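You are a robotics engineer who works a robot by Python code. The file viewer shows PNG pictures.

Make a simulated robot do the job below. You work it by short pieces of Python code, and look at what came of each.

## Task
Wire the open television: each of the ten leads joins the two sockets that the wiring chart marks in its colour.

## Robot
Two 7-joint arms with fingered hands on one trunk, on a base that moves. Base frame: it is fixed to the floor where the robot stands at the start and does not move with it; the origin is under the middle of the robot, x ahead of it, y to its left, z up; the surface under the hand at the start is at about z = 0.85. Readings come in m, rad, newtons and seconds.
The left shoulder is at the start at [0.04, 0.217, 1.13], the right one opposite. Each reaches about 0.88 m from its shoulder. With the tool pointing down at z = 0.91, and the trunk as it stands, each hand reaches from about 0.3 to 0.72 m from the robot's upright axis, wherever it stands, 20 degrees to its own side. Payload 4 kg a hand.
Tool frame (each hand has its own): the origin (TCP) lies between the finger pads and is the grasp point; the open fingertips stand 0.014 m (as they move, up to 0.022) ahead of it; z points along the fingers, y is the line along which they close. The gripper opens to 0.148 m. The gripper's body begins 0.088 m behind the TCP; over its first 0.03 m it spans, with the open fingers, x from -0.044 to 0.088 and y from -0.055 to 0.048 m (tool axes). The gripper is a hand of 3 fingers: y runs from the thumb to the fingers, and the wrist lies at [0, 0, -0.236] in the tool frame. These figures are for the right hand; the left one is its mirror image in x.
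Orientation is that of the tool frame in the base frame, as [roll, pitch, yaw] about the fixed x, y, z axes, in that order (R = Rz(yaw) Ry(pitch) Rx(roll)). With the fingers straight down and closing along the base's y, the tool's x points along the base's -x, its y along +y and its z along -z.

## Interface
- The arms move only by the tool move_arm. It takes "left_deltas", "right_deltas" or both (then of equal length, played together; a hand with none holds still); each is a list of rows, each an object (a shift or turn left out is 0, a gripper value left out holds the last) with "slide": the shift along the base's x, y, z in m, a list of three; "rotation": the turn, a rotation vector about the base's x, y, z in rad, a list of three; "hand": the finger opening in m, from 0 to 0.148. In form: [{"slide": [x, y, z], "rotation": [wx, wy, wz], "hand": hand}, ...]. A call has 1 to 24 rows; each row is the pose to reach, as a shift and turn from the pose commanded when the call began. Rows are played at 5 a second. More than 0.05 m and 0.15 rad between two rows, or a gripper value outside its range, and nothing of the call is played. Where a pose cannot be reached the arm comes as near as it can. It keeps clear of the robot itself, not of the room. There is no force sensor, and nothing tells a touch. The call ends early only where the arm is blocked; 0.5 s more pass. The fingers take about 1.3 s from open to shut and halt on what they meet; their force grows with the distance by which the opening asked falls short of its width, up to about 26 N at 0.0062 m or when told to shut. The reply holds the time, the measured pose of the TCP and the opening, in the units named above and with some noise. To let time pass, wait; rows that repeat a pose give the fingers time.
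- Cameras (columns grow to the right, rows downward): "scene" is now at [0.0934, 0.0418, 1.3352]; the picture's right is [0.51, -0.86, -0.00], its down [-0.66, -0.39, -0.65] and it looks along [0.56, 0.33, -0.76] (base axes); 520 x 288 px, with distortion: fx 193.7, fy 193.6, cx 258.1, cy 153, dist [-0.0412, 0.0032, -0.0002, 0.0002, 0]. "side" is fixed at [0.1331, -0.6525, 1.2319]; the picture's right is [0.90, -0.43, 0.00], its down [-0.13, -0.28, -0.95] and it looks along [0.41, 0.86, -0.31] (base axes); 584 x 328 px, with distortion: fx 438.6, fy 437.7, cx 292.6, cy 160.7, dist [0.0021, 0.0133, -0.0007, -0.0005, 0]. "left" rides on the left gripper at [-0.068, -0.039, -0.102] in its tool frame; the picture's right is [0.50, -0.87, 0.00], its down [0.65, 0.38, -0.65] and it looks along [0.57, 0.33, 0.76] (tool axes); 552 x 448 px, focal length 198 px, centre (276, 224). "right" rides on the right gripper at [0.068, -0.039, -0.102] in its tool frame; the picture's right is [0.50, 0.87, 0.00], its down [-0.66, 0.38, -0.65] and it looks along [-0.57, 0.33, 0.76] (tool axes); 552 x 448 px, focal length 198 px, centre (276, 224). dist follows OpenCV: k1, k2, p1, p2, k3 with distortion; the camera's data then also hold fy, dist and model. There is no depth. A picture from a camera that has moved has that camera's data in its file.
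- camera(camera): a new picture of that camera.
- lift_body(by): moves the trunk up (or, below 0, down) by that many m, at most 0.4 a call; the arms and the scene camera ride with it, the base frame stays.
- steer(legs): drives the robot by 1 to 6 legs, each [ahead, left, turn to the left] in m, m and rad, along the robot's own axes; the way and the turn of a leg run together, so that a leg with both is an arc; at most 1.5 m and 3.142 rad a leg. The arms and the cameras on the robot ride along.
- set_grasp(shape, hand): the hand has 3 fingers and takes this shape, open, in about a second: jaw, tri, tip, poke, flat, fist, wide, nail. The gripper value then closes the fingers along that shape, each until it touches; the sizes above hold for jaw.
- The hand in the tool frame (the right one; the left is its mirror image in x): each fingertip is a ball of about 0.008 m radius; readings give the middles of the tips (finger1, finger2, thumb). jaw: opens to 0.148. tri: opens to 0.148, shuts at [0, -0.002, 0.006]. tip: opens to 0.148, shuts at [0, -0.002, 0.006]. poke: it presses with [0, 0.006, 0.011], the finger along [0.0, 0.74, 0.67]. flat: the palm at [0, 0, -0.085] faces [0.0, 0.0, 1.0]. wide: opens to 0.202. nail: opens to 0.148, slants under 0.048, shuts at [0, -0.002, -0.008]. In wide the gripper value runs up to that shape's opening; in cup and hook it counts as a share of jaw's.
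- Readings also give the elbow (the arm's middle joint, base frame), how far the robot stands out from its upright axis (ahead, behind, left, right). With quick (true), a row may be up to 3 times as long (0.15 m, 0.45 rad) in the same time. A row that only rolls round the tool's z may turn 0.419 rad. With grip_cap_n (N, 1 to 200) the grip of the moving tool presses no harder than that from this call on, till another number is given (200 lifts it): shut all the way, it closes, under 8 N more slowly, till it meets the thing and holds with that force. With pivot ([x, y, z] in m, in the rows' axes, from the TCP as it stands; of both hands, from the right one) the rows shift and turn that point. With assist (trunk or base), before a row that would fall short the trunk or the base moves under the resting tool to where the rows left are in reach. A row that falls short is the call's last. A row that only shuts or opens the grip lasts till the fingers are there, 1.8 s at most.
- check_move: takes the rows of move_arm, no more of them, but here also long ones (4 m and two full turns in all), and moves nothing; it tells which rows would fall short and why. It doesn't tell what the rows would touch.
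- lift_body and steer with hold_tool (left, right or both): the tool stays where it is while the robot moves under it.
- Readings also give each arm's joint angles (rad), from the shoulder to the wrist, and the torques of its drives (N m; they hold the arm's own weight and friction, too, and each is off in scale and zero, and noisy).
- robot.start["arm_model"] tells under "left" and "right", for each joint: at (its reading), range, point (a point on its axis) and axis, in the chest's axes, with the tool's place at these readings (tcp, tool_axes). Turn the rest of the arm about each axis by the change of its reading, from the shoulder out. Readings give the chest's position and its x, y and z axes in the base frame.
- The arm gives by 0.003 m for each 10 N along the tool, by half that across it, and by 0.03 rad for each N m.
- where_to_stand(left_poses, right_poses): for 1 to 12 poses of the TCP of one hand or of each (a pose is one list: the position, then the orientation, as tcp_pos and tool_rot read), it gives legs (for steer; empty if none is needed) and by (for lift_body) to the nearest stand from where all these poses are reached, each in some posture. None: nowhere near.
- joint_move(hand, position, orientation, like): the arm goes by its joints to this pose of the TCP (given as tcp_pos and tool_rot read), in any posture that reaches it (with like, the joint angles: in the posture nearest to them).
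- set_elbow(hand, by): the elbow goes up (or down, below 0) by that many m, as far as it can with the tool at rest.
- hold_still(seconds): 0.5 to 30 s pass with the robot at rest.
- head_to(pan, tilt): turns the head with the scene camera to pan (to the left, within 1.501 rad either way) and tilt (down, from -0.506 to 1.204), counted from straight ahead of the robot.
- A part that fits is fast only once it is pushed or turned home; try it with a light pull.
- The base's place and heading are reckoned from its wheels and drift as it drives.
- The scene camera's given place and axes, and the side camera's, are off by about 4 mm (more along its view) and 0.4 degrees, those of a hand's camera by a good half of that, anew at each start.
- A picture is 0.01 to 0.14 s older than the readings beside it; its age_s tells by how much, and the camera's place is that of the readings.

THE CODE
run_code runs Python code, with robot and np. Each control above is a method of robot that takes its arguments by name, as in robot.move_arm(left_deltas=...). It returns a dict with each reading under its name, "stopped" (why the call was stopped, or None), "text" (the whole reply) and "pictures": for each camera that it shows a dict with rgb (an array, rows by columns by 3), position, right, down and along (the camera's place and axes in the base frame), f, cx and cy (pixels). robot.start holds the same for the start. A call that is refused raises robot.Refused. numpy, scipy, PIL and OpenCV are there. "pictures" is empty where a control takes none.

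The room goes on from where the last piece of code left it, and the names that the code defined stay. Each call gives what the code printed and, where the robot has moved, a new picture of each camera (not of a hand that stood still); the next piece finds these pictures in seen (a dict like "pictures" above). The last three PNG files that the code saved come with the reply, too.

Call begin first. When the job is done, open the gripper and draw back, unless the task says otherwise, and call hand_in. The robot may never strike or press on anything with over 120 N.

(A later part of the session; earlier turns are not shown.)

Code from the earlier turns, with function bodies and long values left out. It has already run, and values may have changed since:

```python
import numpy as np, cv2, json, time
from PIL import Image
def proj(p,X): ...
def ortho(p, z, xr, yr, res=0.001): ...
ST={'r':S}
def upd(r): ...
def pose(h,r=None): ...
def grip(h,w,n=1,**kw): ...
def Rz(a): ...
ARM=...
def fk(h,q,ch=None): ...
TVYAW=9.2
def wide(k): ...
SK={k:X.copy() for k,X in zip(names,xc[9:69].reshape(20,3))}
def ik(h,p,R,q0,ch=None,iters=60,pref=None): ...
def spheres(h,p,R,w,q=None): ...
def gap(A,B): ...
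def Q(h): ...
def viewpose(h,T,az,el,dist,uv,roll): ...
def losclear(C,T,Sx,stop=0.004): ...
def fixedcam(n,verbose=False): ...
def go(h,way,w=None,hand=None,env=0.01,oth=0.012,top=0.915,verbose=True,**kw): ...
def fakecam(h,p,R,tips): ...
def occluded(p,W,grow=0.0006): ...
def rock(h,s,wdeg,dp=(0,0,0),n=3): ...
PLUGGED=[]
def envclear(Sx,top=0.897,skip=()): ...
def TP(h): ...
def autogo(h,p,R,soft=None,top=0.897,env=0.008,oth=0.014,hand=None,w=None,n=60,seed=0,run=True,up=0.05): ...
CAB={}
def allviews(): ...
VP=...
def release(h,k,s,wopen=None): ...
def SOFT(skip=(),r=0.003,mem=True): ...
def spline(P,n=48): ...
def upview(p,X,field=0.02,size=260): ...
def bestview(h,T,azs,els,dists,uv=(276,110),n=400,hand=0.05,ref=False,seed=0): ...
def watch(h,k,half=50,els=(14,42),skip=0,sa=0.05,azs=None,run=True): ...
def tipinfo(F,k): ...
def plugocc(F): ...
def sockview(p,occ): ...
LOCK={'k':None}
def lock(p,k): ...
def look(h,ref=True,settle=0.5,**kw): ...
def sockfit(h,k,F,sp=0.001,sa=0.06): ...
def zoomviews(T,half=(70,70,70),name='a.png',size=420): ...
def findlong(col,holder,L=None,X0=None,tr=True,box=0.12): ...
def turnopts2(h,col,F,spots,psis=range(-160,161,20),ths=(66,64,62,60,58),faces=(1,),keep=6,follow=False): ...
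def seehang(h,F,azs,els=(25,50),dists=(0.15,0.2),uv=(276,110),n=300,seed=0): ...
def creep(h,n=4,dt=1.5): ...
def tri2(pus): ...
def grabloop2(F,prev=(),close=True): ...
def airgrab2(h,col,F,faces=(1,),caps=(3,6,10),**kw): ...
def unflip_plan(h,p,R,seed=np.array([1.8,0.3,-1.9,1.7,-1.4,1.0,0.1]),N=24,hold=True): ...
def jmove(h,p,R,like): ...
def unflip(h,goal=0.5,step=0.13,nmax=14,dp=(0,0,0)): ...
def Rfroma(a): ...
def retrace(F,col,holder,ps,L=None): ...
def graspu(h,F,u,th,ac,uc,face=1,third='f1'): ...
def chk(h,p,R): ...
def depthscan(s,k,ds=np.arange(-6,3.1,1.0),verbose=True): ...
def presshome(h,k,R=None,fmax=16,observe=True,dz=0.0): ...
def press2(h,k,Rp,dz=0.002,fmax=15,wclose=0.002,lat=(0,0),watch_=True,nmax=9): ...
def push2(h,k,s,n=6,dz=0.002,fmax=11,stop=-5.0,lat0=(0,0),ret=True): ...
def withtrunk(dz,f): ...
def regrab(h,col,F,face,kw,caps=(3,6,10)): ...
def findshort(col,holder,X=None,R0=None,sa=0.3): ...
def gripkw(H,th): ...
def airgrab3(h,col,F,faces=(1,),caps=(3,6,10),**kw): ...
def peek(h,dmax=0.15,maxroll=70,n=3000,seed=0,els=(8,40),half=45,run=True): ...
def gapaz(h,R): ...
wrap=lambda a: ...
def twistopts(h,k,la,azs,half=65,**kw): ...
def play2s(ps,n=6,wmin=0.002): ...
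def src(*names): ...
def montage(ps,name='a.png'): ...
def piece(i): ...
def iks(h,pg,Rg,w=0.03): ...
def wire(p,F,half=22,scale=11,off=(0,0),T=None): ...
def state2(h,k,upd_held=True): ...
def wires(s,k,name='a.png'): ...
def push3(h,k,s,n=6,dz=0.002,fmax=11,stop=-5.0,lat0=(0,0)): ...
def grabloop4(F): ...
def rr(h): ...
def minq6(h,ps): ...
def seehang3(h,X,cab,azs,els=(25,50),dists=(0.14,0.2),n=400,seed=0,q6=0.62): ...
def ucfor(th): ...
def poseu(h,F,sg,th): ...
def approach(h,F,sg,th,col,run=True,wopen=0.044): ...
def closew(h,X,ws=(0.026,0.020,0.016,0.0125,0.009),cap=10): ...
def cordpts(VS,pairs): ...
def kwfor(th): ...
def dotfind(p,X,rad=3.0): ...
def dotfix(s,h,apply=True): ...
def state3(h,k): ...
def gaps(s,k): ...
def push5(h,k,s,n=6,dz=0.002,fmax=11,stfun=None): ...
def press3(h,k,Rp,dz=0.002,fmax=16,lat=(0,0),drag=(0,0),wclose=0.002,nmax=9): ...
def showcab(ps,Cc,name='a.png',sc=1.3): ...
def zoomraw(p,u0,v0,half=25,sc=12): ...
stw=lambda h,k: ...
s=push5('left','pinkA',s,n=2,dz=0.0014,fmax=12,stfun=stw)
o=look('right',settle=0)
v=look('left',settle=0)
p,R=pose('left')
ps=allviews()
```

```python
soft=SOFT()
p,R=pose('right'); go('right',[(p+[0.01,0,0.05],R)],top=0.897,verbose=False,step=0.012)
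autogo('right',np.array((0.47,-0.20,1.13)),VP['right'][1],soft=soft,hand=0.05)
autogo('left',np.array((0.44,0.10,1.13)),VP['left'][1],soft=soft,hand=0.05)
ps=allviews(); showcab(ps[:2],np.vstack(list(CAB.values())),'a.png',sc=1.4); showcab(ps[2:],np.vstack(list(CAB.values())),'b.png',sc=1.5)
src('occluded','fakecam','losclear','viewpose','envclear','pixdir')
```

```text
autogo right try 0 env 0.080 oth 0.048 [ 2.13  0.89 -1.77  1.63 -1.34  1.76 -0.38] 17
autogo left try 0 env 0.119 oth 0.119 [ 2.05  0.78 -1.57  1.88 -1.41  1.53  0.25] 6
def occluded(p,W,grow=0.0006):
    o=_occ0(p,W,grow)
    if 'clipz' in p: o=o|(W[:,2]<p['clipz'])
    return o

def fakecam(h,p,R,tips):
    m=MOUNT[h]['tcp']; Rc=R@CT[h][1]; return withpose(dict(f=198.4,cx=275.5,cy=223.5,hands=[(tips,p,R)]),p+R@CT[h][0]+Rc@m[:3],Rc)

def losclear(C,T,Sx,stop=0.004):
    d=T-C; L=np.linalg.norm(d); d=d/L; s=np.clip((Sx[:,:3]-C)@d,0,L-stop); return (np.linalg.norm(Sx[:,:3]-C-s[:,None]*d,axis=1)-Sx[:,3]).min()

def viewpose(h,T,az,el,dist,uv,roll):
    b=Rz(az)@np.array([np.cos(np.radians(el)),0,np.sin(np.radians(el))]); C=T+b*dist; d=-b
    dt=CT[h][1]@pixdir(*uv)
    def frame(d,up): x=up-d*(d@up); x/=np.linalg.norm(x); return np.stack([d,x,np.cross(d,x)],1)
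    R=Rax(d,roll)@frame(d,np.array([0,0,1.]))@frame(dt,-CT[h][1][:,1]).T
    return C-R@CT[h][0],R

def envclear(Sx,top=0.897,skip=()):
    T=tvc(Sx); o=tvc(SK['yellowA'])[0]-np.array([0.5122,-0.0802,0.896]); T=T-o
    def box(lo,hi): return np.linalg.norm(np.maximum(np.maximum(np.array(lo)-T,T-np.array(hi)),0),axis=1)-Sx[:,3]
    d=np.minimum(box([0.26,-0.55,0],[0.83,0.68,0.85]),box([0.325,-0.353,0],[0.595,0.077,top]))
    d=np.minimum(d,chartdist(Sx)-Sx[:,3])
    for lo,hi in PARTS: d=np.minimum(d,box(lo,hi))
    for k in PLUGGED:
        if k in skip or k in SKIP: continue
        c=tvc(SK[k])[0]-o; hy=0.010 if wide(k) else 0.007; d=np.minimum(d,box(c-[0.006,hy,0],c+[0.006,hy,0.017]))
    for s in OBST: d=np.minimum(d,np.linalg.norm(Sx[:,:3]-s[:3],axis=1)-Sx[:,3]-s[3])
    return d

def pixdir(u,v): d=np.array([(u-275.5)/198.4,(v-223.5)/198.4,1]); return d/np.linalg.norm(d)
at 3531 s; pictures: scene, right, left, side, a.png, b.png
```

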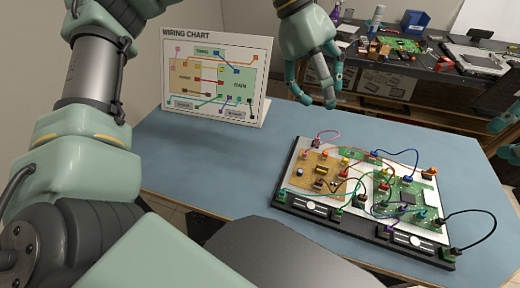

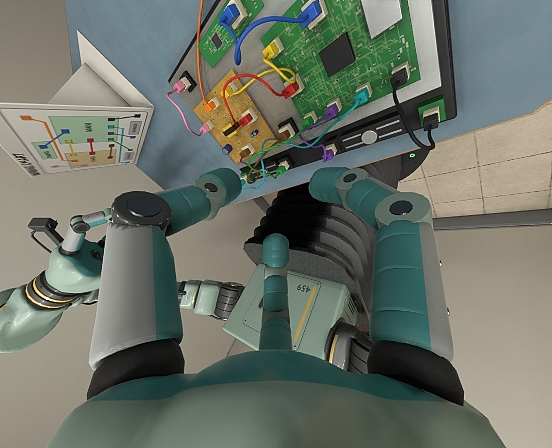

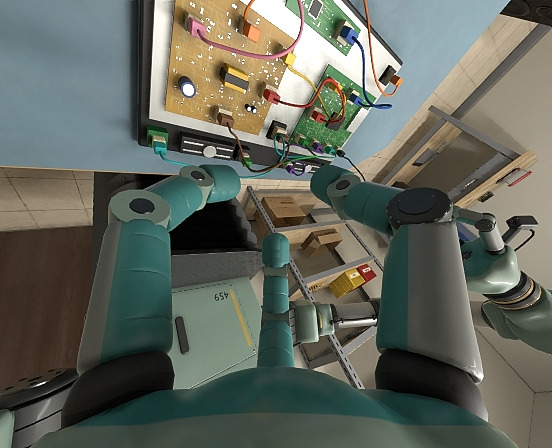

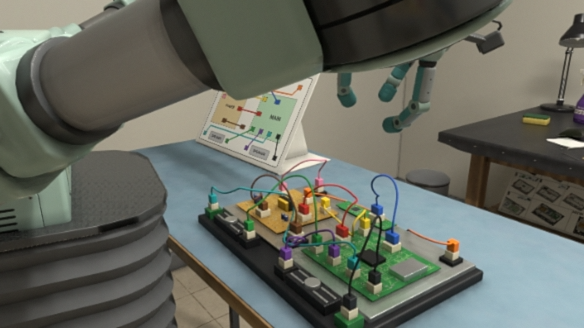

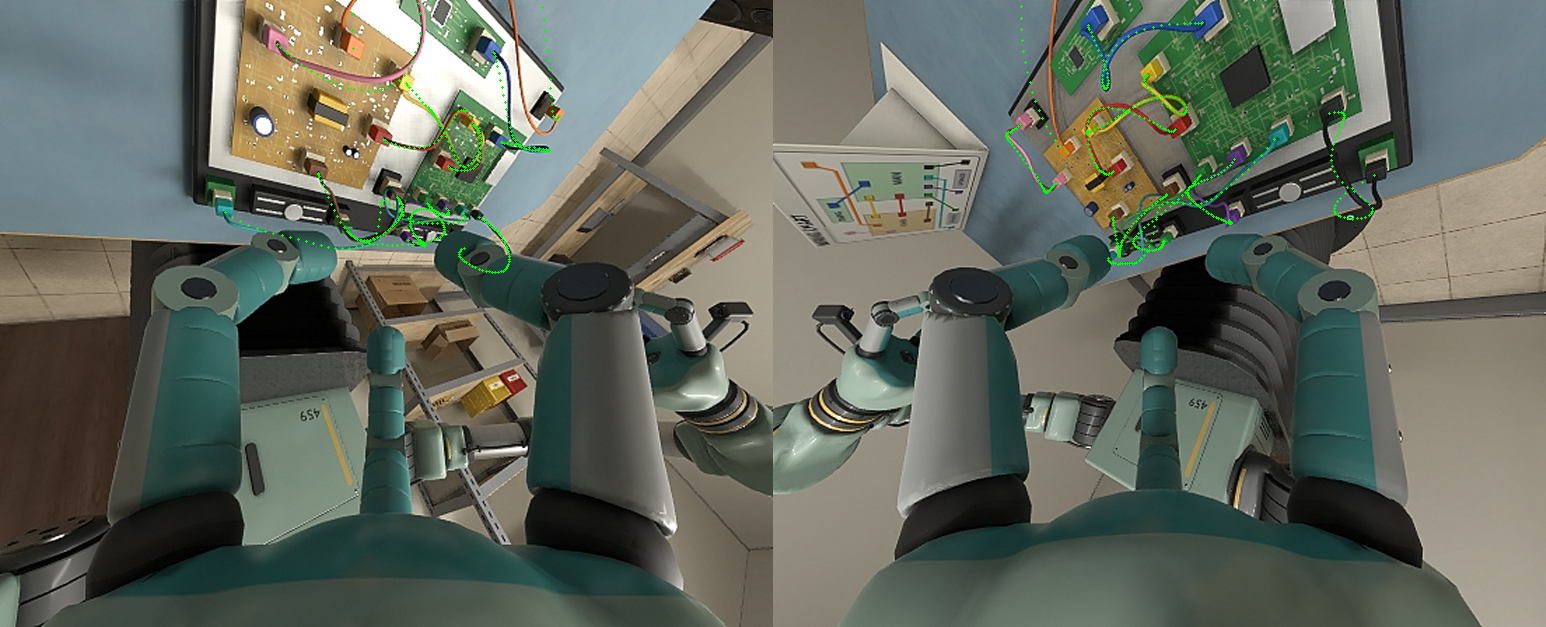

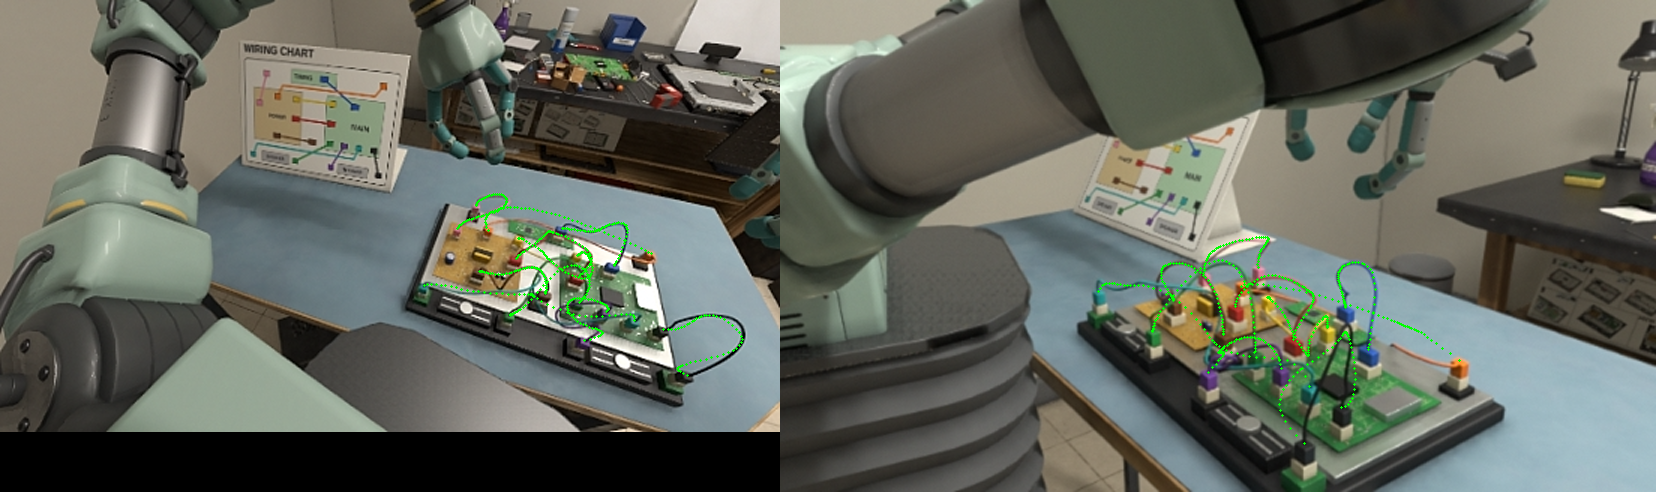

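```python
import time
KS=list(SK); RT=Rz(TVYAW); soft=SOFT()
BOX=[(SK[k],np.array([0.0075,0.012 if wide(k) else 0.009])) for k in KS]
def seatq(C,cam,k):
    X=SK[k]; b=RT.T@(C-X); el=np.degrees(np.arcsin(b[2]/np.linalg.norm(b)))
    if not 3<el<32: return 0
    uv=proj(cam,X+np.array([[0,0,-0.006],[0,0,0.018],[0,0,0],[0,0,0.001]]))
    if (X-C)@cam['along']<0.03 or uv.min()<14 or uv[:,0].max()>538 or uv[:,1].max()>430: return 0
    res=1/np.linalg.norm(uv[3]-uv[2])
    if res>0.8: return 0
    e=RT@np.array([-b[1],b[0],0])/np.hypot(b[0],b[1])
    P=X+np.array([[0,0,0.001]])+np.outer([-0.008,0,0.008],e)
    if occluded(cam,np.vstack([P,X+[0,0,0.014]]),0.001).any(): return 0
    t=np.linspace(0.03,0.95,60)[:,None,None]; L=(P+(C-P)*t).reshape(-1,3); L=L[(L[:,2]<0.914)]
    for j,(c_,hb) in enumerate(BOX):
        if KS[j]==k: continue
        d=np.abs((L-c_)@RT)[:,:2]
        if ((d<hb).all(1)).any(): return 0
    return (1/res)*(1-el/70)*(0.6 if losclear(C,X,soft,0.02)<0.001 else 1)
def planinsp(h,n=5000,seed=0):
    rng=np.random.default_rng(seed); q0=Q(h); sh=fk(h,q0)[2][1]; tips=TP(h); out=[]
    for i in range(n):
        k=KS[rng.integers(20)]; a=(rng.uniform(-180,180),rng.uniform(8,28),rng.uniform(0.09,0.2)); p,R=viewpose(h,SK[k],*a,(rng.uniform(100,450),rng.uniform(55,140)),rng.uniform(-180,180))
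        if not 0.3<np.linalg.norm(p-0.236*R[:,2]-sh)<0.625 or R[2,2]>-0.25: continue
        Sx=spheres(h,p,R,0.05)
        if Sx[:,2].min()<0.875 or envclear(Sx).min()<0.018 or gap(Sx,soft)<0.025: continue
        cam=fakecam(h,p,R,tips); C=cam['position']; qv=np.array([seatq(C,cam,kk) for kk in KS])
        if qv.sum()>0: out.append(dict(h=h,p=p,R=R,C=C,qv=qv,az=np.array([np.degrees(np.arctan2(*(RT.T@(C-SK[kk]))[1::-1])) for kk in KS])))
    return out
t0=time.time(); CAND=planinsp('left',30000)+planinsp('right',30000); print(len(CAND),time.time()-t0)
print({k:round(max(c['qv'][i] for c in CAND),2) for i,k in enumerate(KS)})
```

```text
477 27.605528116226196
{'pinkA': np.float64(1.44), 'pinkB': np.float64(2.29), 'orangeA': np.float64(1.33), 'orangeB': np.float64(1.87), 'yellowA': np.float64(1.28), 'yellowB': np.float64(1.66), 'blueA': np.float64(1.43), 'blueB': np.float64(1.68), 'redA': np.float64(1.67), 'redB': np.float64(1.23), 'brownA': np.float64(1.72), 'brownB': np.float64(1.88), 'greenA': np.float64(1.34), 'greenB': np.float64(1.78), 'purpleA': np.float64(1.36), 'purpleB': np.float64(1.94), 'tealA': np.float64(1.58), 'tealB': np.float64(2.36), 'blackA': np.float64(1.79), 'blackB': np.float64(1.95)}
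at 3531 s; pictures: none, as the robot has not moved
```

```python
def feas(c):
    if 'ok' in c: return c['ok']
    h=c['h']; c['ok']=False
    for q7 in (0,2,-2):
        qq=Q(h).copy(); qq[6]=q7; q,e=ik(h,c['p'],c['R'],qq,iters=45)
        if e<1e-3:
            Sx=spheres(h,c['p'],c['R'],0.05,q)
            if np.minimum(q-ARM[h]['lo'],ARM[h]['hi']-q).min()>0.15 and q[5]>0.6 and q[1]<1.4 and envclear(Sx).min()>0.018 and gap(Sx,soft)>0.025: c['ok']=True; c['q']=q; break
    return c['ok']
def gain(c,got):
    g=0
    for i in range(20):
        if c['qv'][i]<0.7: continue
        q_=min(c['qv'][i],1.5)
        if not got[i]: g+=2*q_
        else:
            sep=min(abs((c['az'][i]-a+180)%360-180) for a,_ in got[i]); best=max(q for _,q in got[i])
            g+=(q_*min(sep,100)/100 if len(got[i])<2 and sep>50 else 0)+max(0,q_-best)
    return g
got=[[] for _ in KS]; PLAN=[]
for it in range(14):
    for c in sorted(CAND,key=lambda c:-gain(c,got)):
        if feas(c): break
    g=gain(c,got)
    if g<1.0: break
    PLAN.append(c); seen_=[KS[i] for i in range(20) if c['qv'][i]>=0.7]
    for i in range(20):
        if c['qv'][i]>=0.7: got[i].append((c['az'][i],min(c['qv'][i],1.5)))
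    print(it,c['h'],round(g,1),np.round(c['C'],3),np.round(c['p'],3),np.round(c['q'],1),seen_)
print({KS[i]:[(round(a),round(float(q),1)) for a,q in got[i]] for i in range(20)})
```

```text
0 right 9.8 [ 0.495 -0.314  0.96 ] [ 0.549 -0.202  0.992] [ 1.5  1.1 -1.6  1.6 -0.7  0.9  0.8] ['orangeB', 'yellowB', 'blueB', 'redB']
1 left 9.8 [0.346 0.192 0.95 ] [0.362 0.077 0.993] [ 1.3  1.2 -1.5  2.2 -0.8  0.6  1. ] ['yellowA', 'redA', 'brownA', 'greenB']
2 left 8.2 [0.402 0.228 0.953] [0.418 0.106 0.967] [ 1.5  1.1 -1.6  2.2 -1.3  0.6  1.2] ['pinkA', 'pinkB', 'tealB']
3 left 6.6 [ 0.3   -0.055  0.954] [ 0.304 -0.179  0.95 ] [ 1.6  0.2 -1.7  2.2 -2.4  0.8  2.7] ['purpleA', 'purpleB', 'tealA']
4 right 6.0 [ 0.424 -0.432  0.939] [ 0.385 -0.319  0.987] [ 1.6  1.2 -1.9  1.4 -0.9  2.  -0.4] ['blueB', 'blackA', 'blackB']
5 left 4.8 [0.614 0.11  0.976] [ 0.627 -0.008  1.012] [ 1.4  0.6 -1.4  1.4 -1.1  0.7  0.8] ['yellowB', 'blueA', 'redB']
6 left 4.3 [0.567 0.251 0.936] [0.609 0.136 0.952] [ 1.4  0.8 -1.5  1.3 -1.   1.1  0.8] ['pinkA', 'pinkB', 'orangeA']
7 right 3.1 [ 0.636 -0.345  0.949] [ 0.64  -0.222  0.987] [ 1.4  0.8 -1.5  1.1 -0.7  1.3 -0.1] ['orangeB', 'blueB', 'greenA']
8 right 2.4 [ 0.584 -0.31   0.97 ] [ 0.517 -0.201  0.968] [ 1.7  0.6 -1.9  1.  -1.2  2.1 -0.4] ['blueB', 'tealA', 'blackA', 'blackB']
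9 right 1.8 [ 0.599 -0.363  0.936] [ 0.623 -0.239  0.962] [ 1.5  0.7 -1.7  0.8 -0.8  1.6  0.1] ['orangeB', 'blueB', 'purpleA']
10 right 1.6 [ 0.679 -0.169  0.947] [ 0.65  -0.045  0.966] [ 1.5  0.4 -1.6  0.8 -0.9  1.4 -0.1] ['blueA']
11 right 1.1 [ 0.492 -0.393  0.932] [ 0.53  -0.276  0.97 ] [ 1.4  1.3 -1.6  1.6 -0.6  0.9  0.2] ['orangeB', 'purpleB', 'blackA']
12 left 1.1 [ 0.242 -0.034  0.951] [0.222 0.087 0.937] [ 1.9 -0.2 -1.9  2.2 -1.6  2.  -0.8] ['tealB']
{'pinkA': [(132, 1.3), (78, 1.3)], 'pinkB': [(115, 1.3), (49, 1.5)], 'orangeA': [(65, 1.2)], 'orangeB': [(-152, 1.5), (-88, 1.5), (-105, 1.4), (-135, 1.1)], 'yellowA': [(123, 1.2)], 'yellowB': [(-110, 1.0), (60, 1.1)], 'blueA': [(72, 1.2), (-58, 1.4)], 'blueB': [(-118, 1.3), (-124, 1.3), (-73, 1.2), (-85, 0.9), (-84, 1.1)], 'redA': [(113, 1.1)], 'redB': [(-97, 1.2), (50, 1.1)], 'brownA': [(104, 1.5)], 'brownB': [], 'greenA': [(-58, 1.1)], 'greenB': [(83, 1.1)], 'purpleA': [(134, 0.8), (-61, 1.3)], 'purpleB': [(123, 1.5), (-74, 1.1)], 'tealA': [(126, 1.0), (-48, 0.8)], 'tealB': [(50, 1.5), (-131, 1.1)], 'blackA': [(-108, 1.5), (-37, 1.0), (-85, 1.5)], 'blackB': [(-89, 1.5), (-20, 1.1)]}
at 3531 s; pictures: none, as the robot has not moved
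```

```python
softI=SOFT(); softI[:,3]+=0.015
SHOTS=[]
def tile(v,k,size=300):
    im=upview(v,SK[k]+[0,0,0.006],0.016,size); g=np.clip(125/max(30,np.percentile(im,75)),1,1.8); im=np.clip(im*g,0,255).astype(np.uint8)
    b=RT.T@(v['position']-SK[k]); cv2.putText(im,'%s az%d el%d'%(k,np.degrees(np.arctan2(b[1],b[0])),np.degrees(np.arcsin(b[2]/np.linalg.norm(b)))),(4,size-8),0,0.5,(255,255,0),1); return im
def insp(cs,name='a.png',thr=0.4):
    T=[]
    for c in cs:
        h=c['h']
        try: autogo(h,c['p'],c['R'],soft=softI,hand=0.05,n=60,env=0.012)
        except RuntimeError as e:
            if 'no route' in str(e): print('no route',c['p']); continue
            raise
        v=look(h); SHOTS.append((c,v)); T+=[tile(v,KS[i]) for i in range(20) if c['qv'][i]>=thr]
    while len(T)%5: T.append(np.zeros_like(T[0]))
    Image.fromarray(np.vstack([np.hstack(T[i:i+5]) for i in range(0,len(T),5)])).save(name)
autogo('right',np.array((0.45,-0.36,1.15)),VP['right'][1],soft=softI,hand=0.05)
insp([PLAN[1],PLAN[2],PLAN[6]]); print(np.round(Q('left'),2))
```

```text
autogo right try 0 env 0.037 oth 0.108 [ 2.29  1.07 -1.95  1.38 -1.53  2.18 -0.95] 6
autogo left try 0 env 0.058 oth 0.033 [ 1.24  1.15 -1.44  2.25 -0.86  0.62  1.  ] 12
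autogo left try 0 env 0.040 oth 0.024 [ 1.49  1.14 -1.63  2.2  -1.29  0.64  1.2 ] 3
autogo left try 1 env 0.031 oth 0.025 [ 1.4   0.79 -1.51  1.32 -0.97  1.08  0.82] 11
[ 1.38  0.78 -1.47  1.32 -1.01  1.09  0.83]
at 3543 s; pictures: scene, right, left, side, a.png
```

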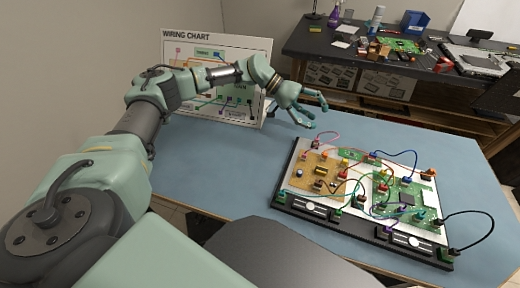

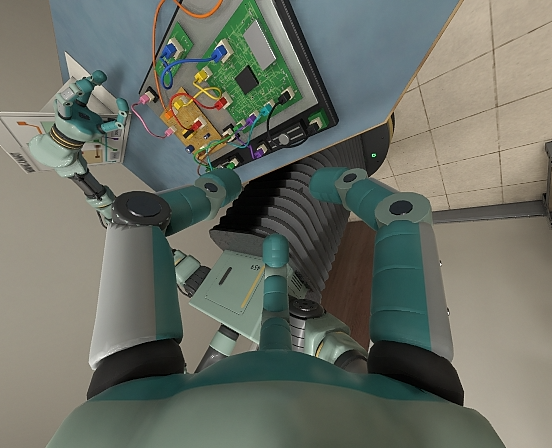

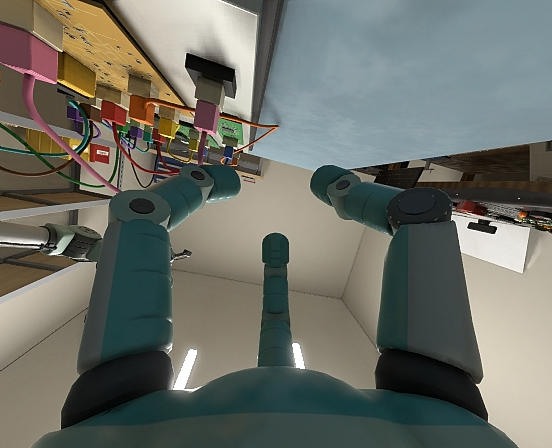

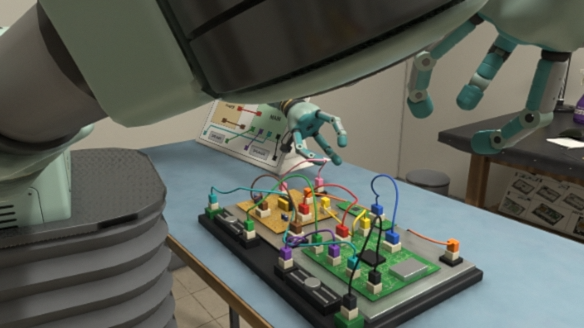

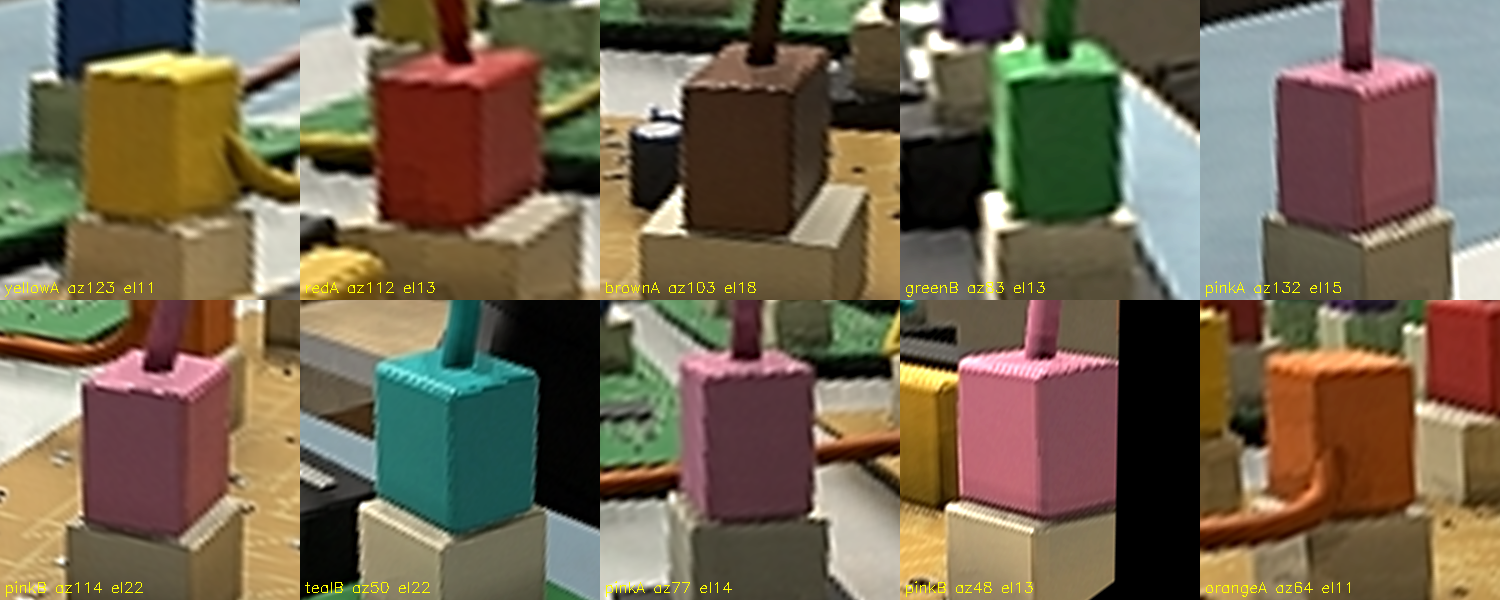

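```python
insp([PLAN[5]],'a.png')
autogo('left',np.array((0.45,0.15,1.14)),VP['left'][1],soft=softI,hand=0.05); print(np.round(Q('left'),2))
c=PLAN[3]
r=autogo('left',c['p'],c['R'],soft=softI,hand=0.05,n=60,env=0.012,run=False); print(minq6('left',r['ps']),np.round(c['R'][:,2],2))
chk('left',c['p'],c['R'])
```

```text
autogo left try 1 env 0.041 oth 0.022 [ 1.37  0.59 -1.38  1.45 -1.11  0.7   0.77] 10
autogo left try 0 env 0.081 oth 0.019 [ 2.09  0.88 -1.63  1.82 -1.39  1.61  0.07] 9
[ 2.1   0.87 -1.65  1.82 -1.39  1.59  0.08]
autogo left try 1 env 0.030 oth 0.024 [ 1.6   0.2  -1.73  2.24 -2.41  0.79  2.73] 18
0.7214210630041976 [-0.02 -0.77 -0.64]
every row is in reach
left fingertips at the last pose, as now bent (base frame): [[0.273, -0.172, 0.936], [0.304, -0.202, 0.971], [0.33, -0.17, 0.932]]
at 3549 s; pictures: scene, left, side, a.png
```

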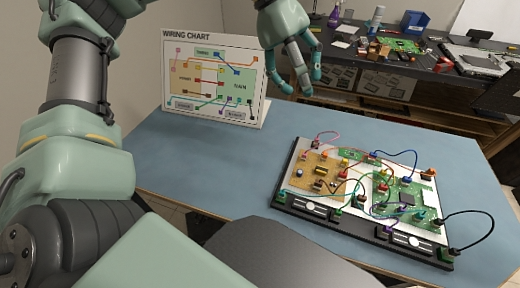

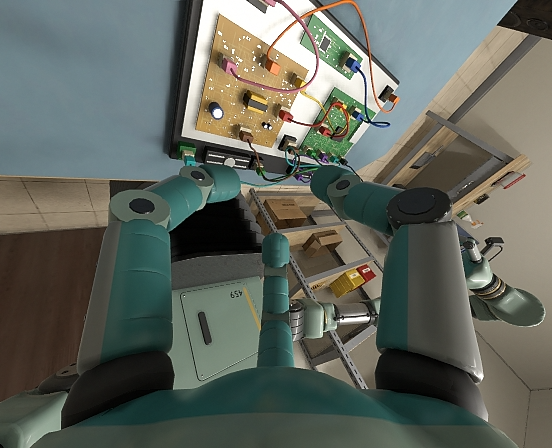

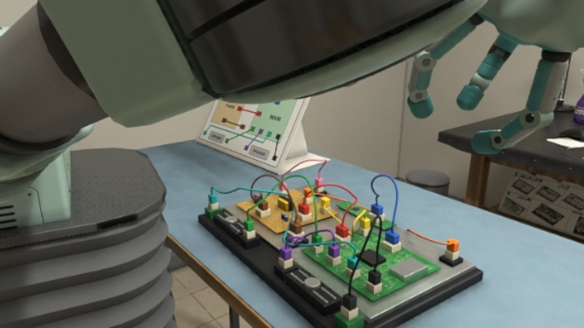

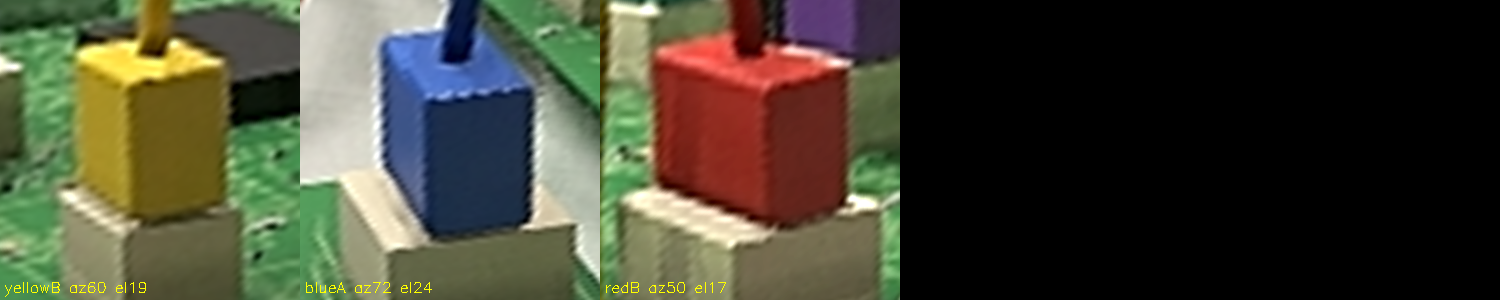

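```python
autogo('left',np.array((0.42,0.24,1.15)),VP['left'][1],soft=softI,hand=0.05)
insp([PLAN[4],PLAN[11],PLAN[0],PLAN[9],PLAN[7]],'a.png'); print(np.round(Q('right'),2))
```

```text
autogo left try 0 env 0.208 oth 0.187 [ 2.19  1.08 -1.69  1.82 -1.41  1.8  -0.16] 4
autogo right try 0 env 0.013 oth 0.026 [ 1.71  1.2  -2.07  1.41 -0.88  2.01 -0.48] 10
autogo right try 1 env 0.021 oth 0.015 [ 1.65  1.23 -1.96  1.63 -0.42  0.89  0.11] 10
autogo right try 1 env 0.024 oth 0.025 [ 1.7   1.05 -1.97  1.6  -0.43  0.88  0.6 ] 8
autogo right try 0 env 0.030 oth 0.025 [ 1.59  0.73 -1.99  0.84 -0.58  1.58  0.04] 4
autogo right try 0 env 0.033 oth 0.024 [ 1.53  0.84 -1.78  1.08 -0.49  1.22 -0.25] 5
[ 1.51  0.84 -1.76  1.08 -0.5   1.22 -0.26]
at 3564 s; pictures: scene, right, left, side, a.png
```

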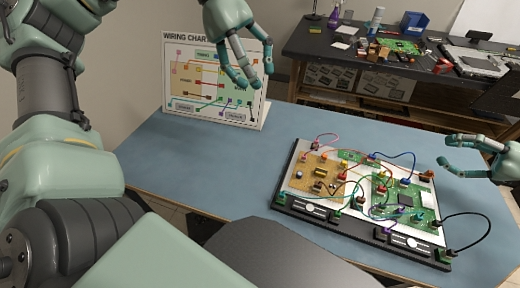

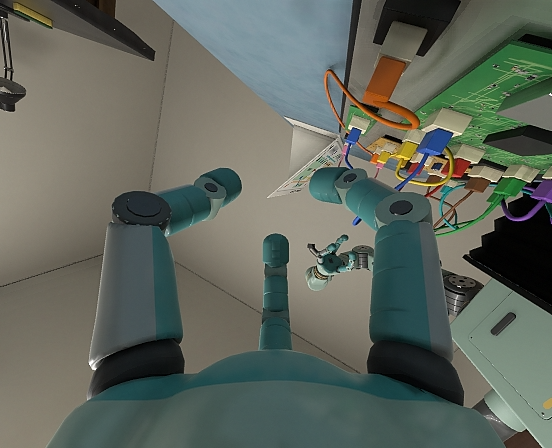

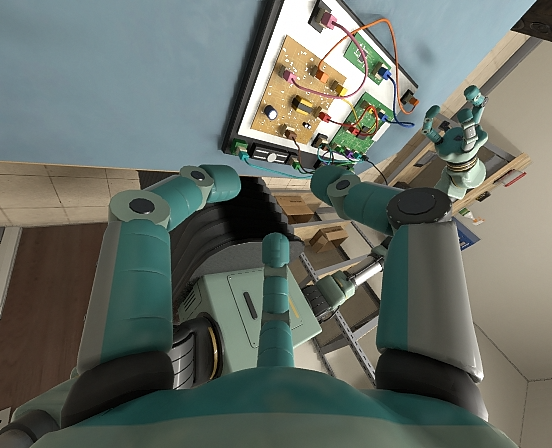

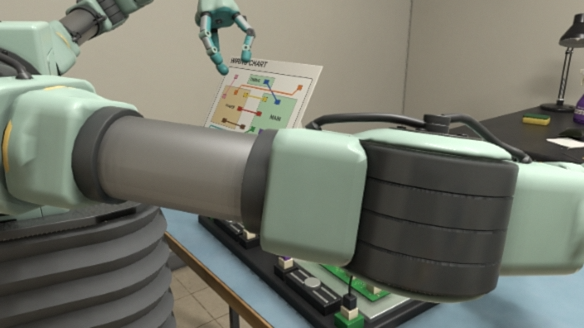

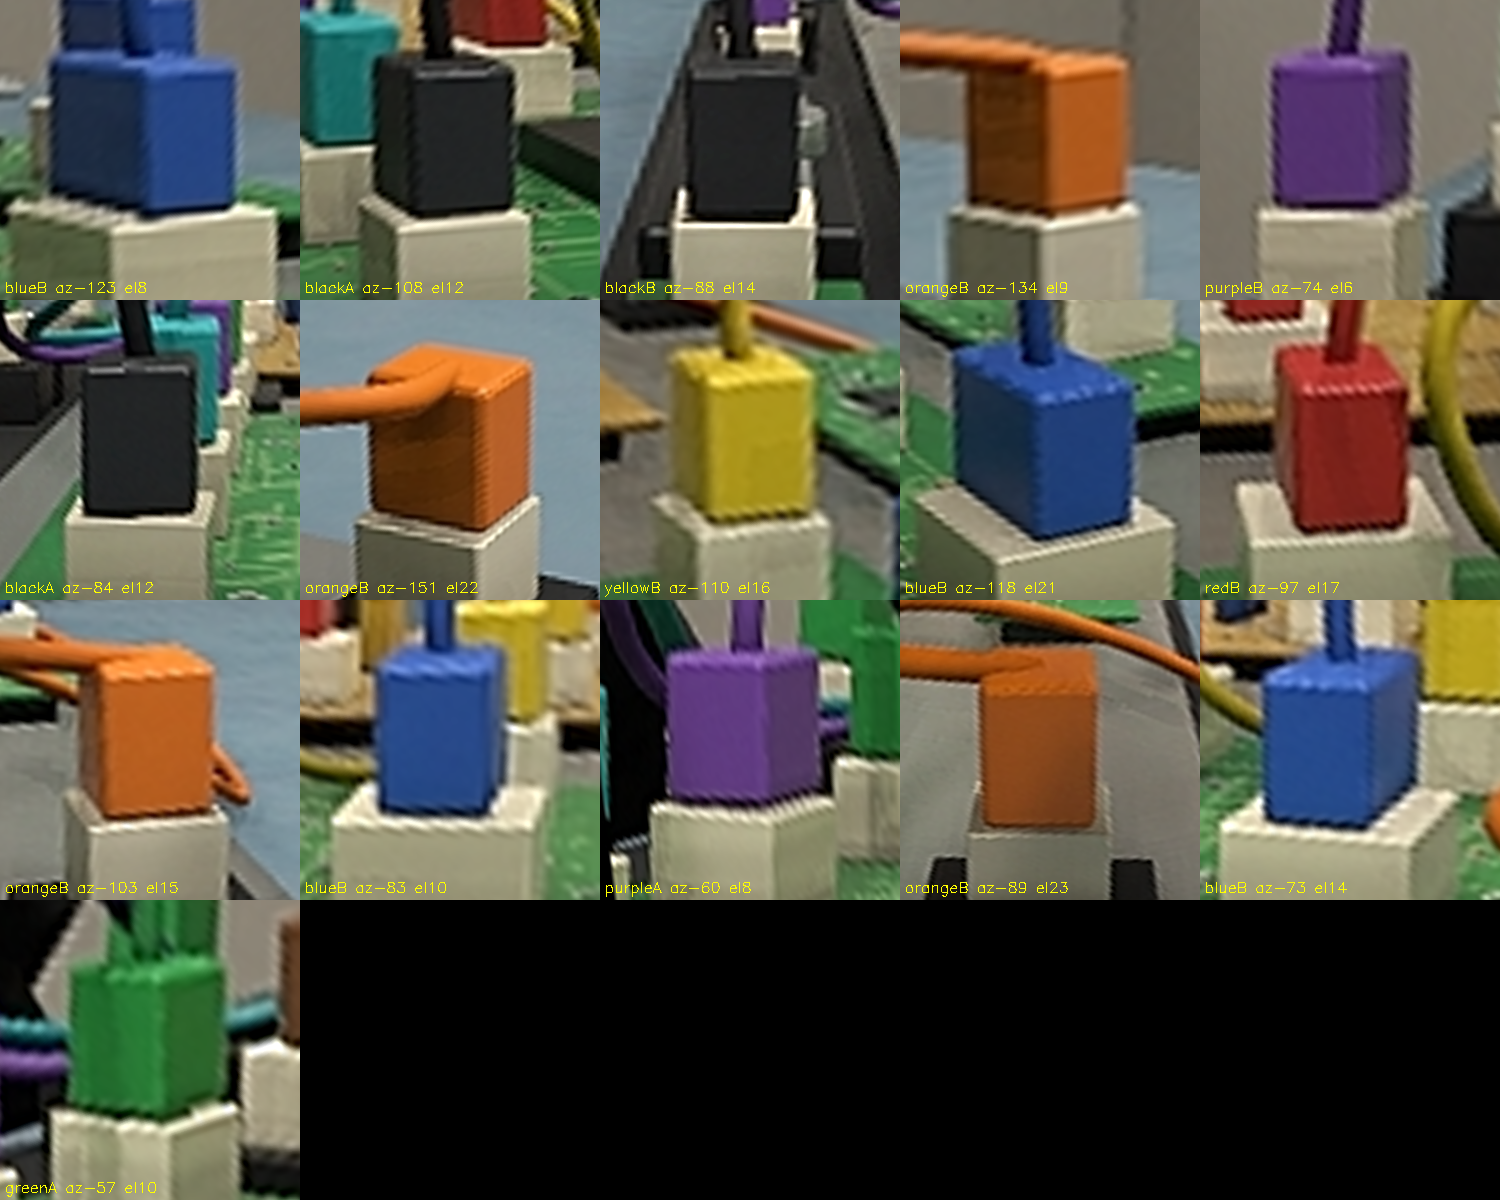

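```python
print(ST['r']['right_elbow'],ST['r']['chest position'])
T=[]
for k in ('tealA','brownB'):
    L=[]
    for c,v in SHOTS:
        X=SK[k]; uv=proj(v,np.array([X,X+[0,0,0.001],X+[0,0,0.016]]))
        if (X-v['position'])@v['along']<0.03 or uv.min()<5 or uv[:,0].max()>547 or uv[:,1].max()>440: continue
        if occluded(v,X[None]+[0,0,0.002],0.001).any(): continue
        L.append((np.linalg.norm(uv[1]-uv[0]),tile(v,k)))
    L.sort(key=lambda x:-x[0]); L=[x[1] for x in L[:5]]; T+=L+[np.zeros((300,300,3),np.uint8)]*(5-len(L))
Image.fromarray(np.vstack([np.hstack(T[:5]),np.hstack(T[5:])])).save('a.png')
```

```text
[0.3005, -0.4699, 1.1247] [0.0047, 0.0001, 1.1467]
at 3564 s; pictures: a.png
```

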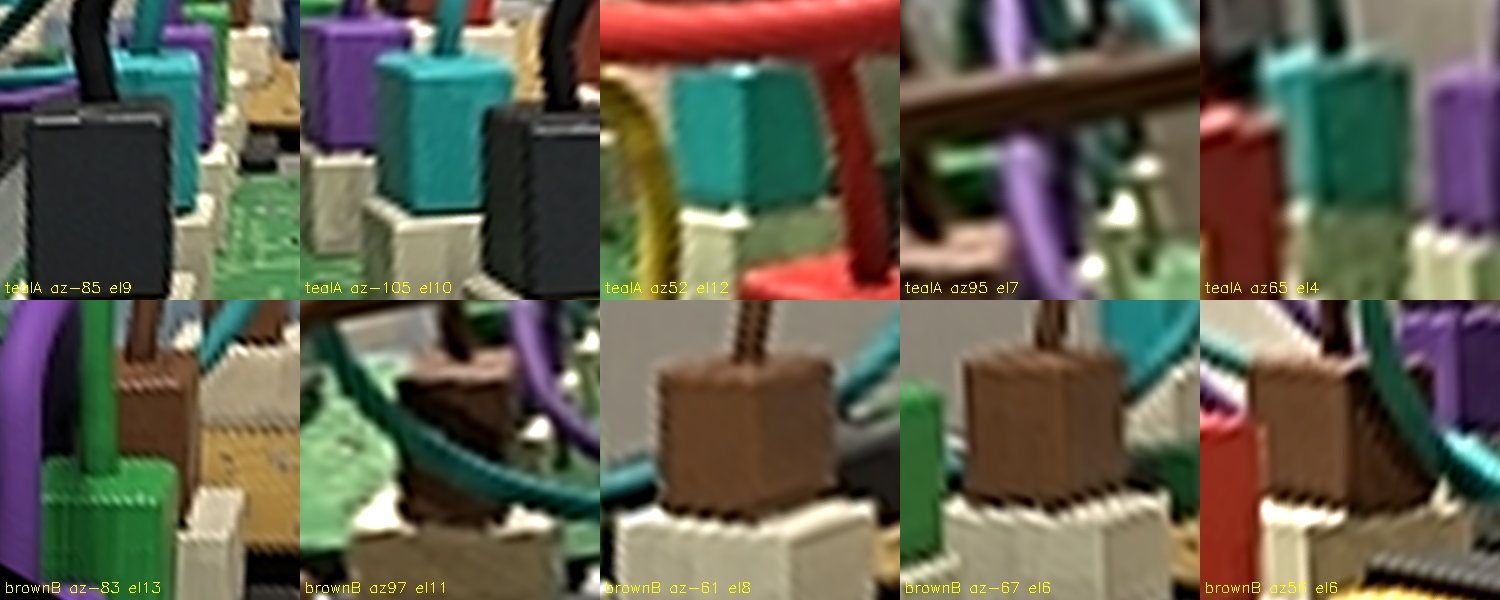

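```python
p,R=pose('right'); go('right',[(p+[0,-0.02,0.06],R)],top=0.897,verbose=False,step=0.015)
autogo('right',np.array((0.44,-0.10,1.16)),VP['right'][1],soft=softI,hand=0.05)
vR=look('right')
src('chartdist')
vC=bestview('left',(0.56,0.54,0.98),(195,235),(15,35),(0.26,0.32),uv=(276,100))
Image.fromarray(cv2.resize(np.ascontiguousarray(vC['rgb']),None,fx=2.2,fy=2.2,interpolation=cv2.INTER_CUBIC)).save('a.png')
xr,yr=(0.29,0.68),(-0.33,0.18)
Image.fromarray(ortho(vR,0.908,xr,yr,0.0005)).save('b.png')
```

```text
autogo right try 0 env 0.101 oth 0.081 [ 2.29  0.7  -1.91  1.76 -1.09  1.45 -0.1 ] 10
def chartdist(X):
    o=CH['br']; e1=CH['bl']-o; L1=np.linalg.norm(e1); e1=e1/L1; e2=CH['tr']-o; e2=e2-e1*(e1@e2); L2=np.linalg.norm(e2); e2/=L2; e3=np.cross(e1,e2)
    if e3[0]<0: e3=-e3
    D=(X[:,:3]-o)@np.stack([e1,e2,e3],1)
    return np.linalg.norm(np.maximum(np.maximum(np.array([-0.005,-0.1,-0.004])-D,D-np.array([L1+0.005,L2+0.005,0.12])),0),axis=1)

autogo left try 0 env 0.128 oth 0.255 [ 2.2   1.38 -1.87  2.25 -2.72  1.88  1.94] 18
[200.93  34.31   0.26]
at 3575 s; pictures: scene, right, left, side, a.png, b.png
```

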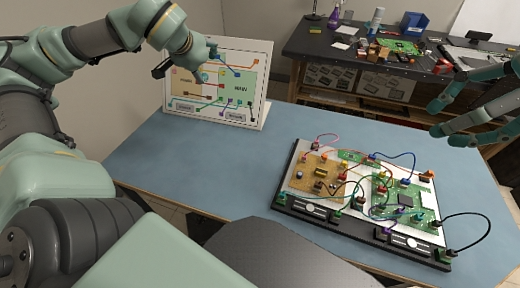

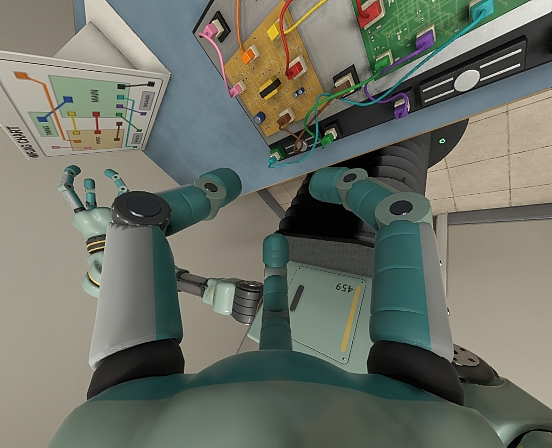

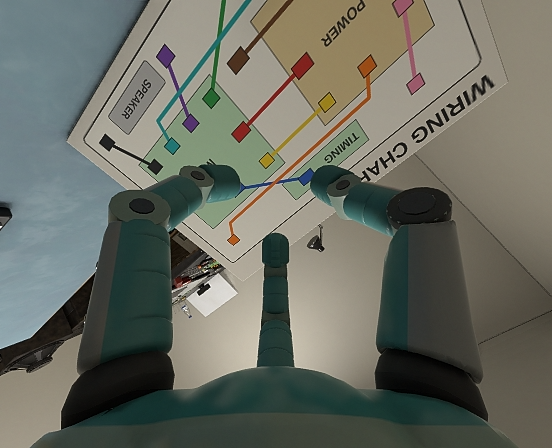

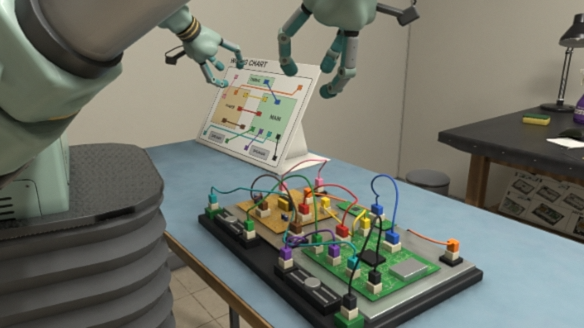

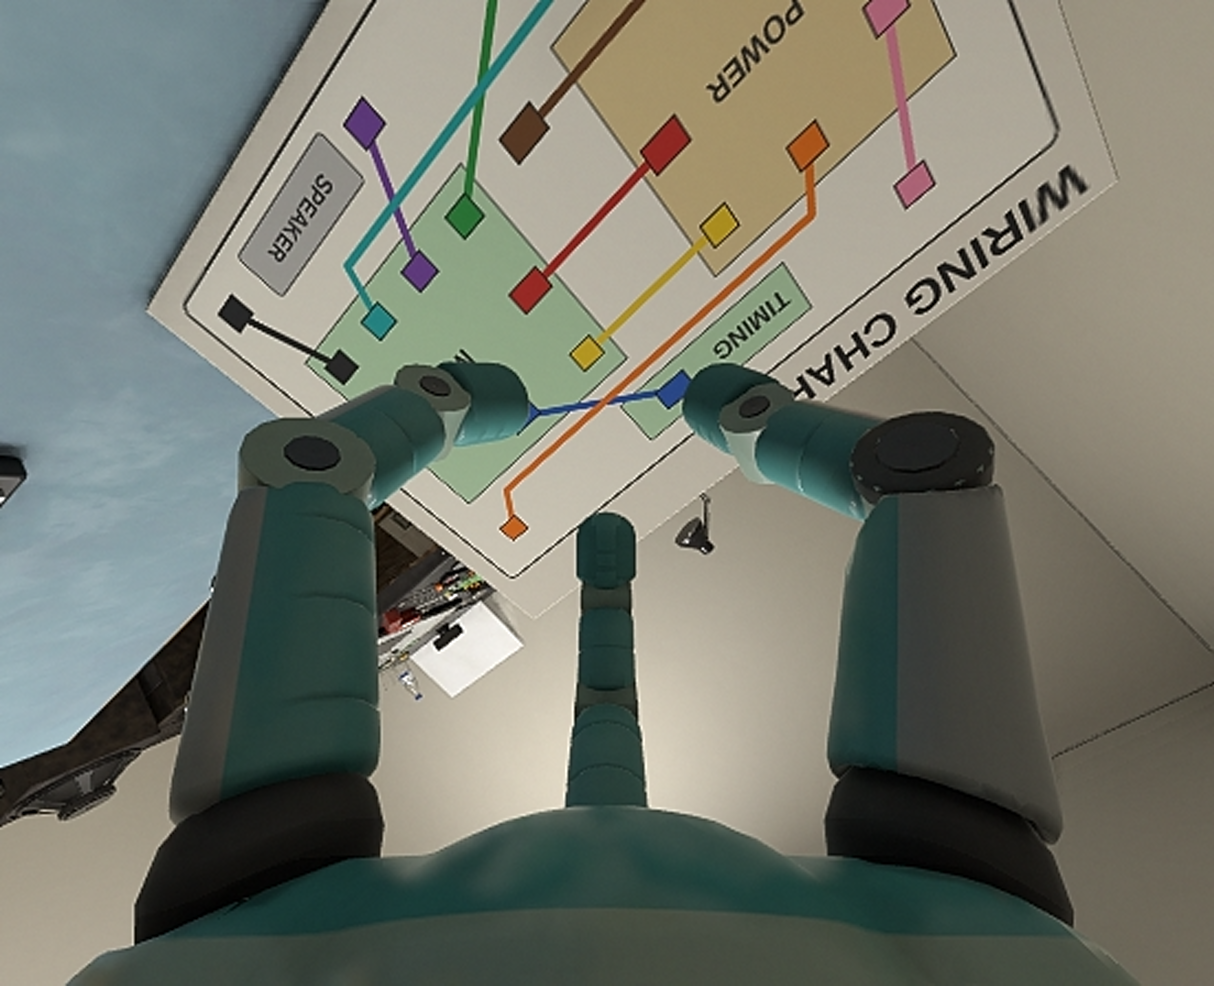

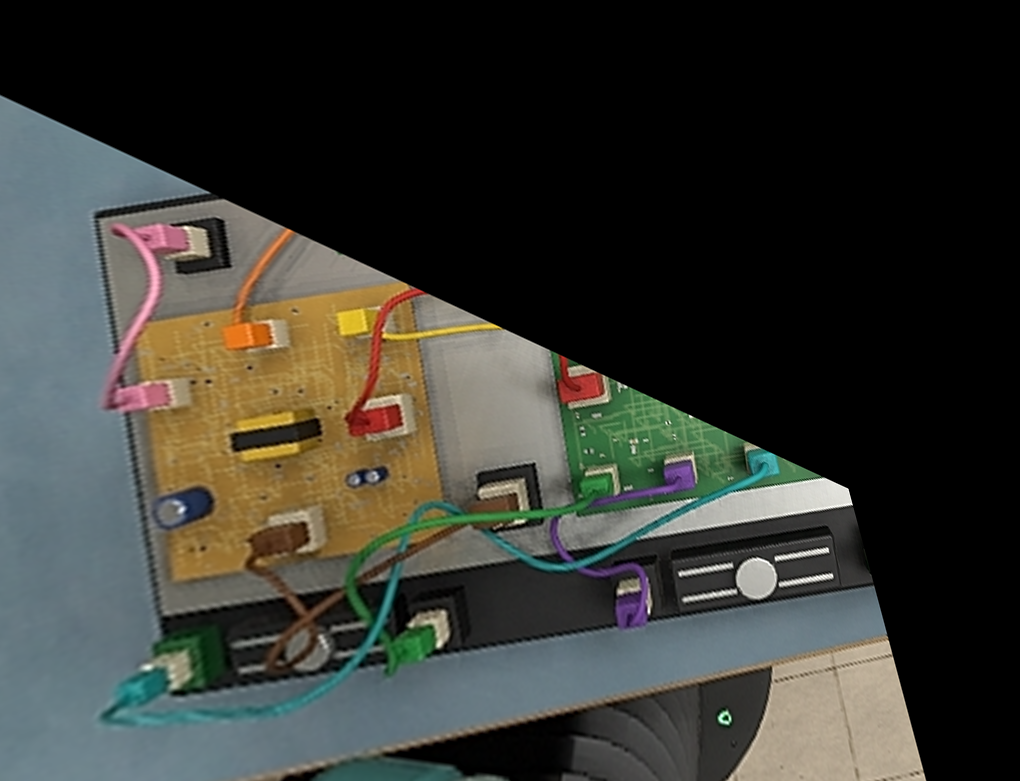

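```python
autogo('left',np.array((0.40,0.24,1.17)),VP['left'][1],soft=softI,hand=0.05)
autogo('right',np.array((0.48,-0.22,1.19)),VP['right'][1],soft=softI,hand=0.05)
vR=look('right'); xr,yr=(0.29,0.70),(-0.36,0.18)
Image.fromarray(ortho(vR,0.908,xr,yr,0.0005)).save('b.png')
autogo('right',np.array((0.40,-0.30,1.19)),VP['right'][1],soft=softI,hand=0.05)
grip('left',0.12,n=5); grip('right',0.12,n=5); upd(robot.hold_still(seconds=5))
print(pose('left')[0],pose('right')[0],ST['r']['left_width'],ST['r']['right_width'])
sc=fixedcam('scene'); Image.fromarray(cv2.resize(np.ascontiguousarray(sc['rgb']),None,fx=2.6,fy=2.6,interpolation=cv2.INTER_CUBIC)).save('a.png')
Image.fromarray(cv2.resize(np.ascontiguousarray(robot.start['pictures']['scene']['rgb']),None,fx=2,fy=2,interpolation=cv2.INTER_CUBIC)).save('c.png')
```

```text
autogo left try 0 env 0.137 oth 0.252 [ 2.18  1.1  -1.61  1.87 -1.42  1.86 -0.12] 18
autogo right try 0 env 0.133 oth 0.151 [ 2.35  0.8  -2.03  1.45 -1.19  1.83 -0.58] 5
autogo right try 0 env 0.040 oth 0.159 [ 2.53  1.07 -2.1   1.64 -1.3   1.99 -0.66] 4
[0.4002 0.2406 1.1705] [ 0.4021 -0.2993  1.1872] 0.1177 0.1191
at 3592 s; pictures: scene, right, left, side, b.png, a.png, c.png
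```

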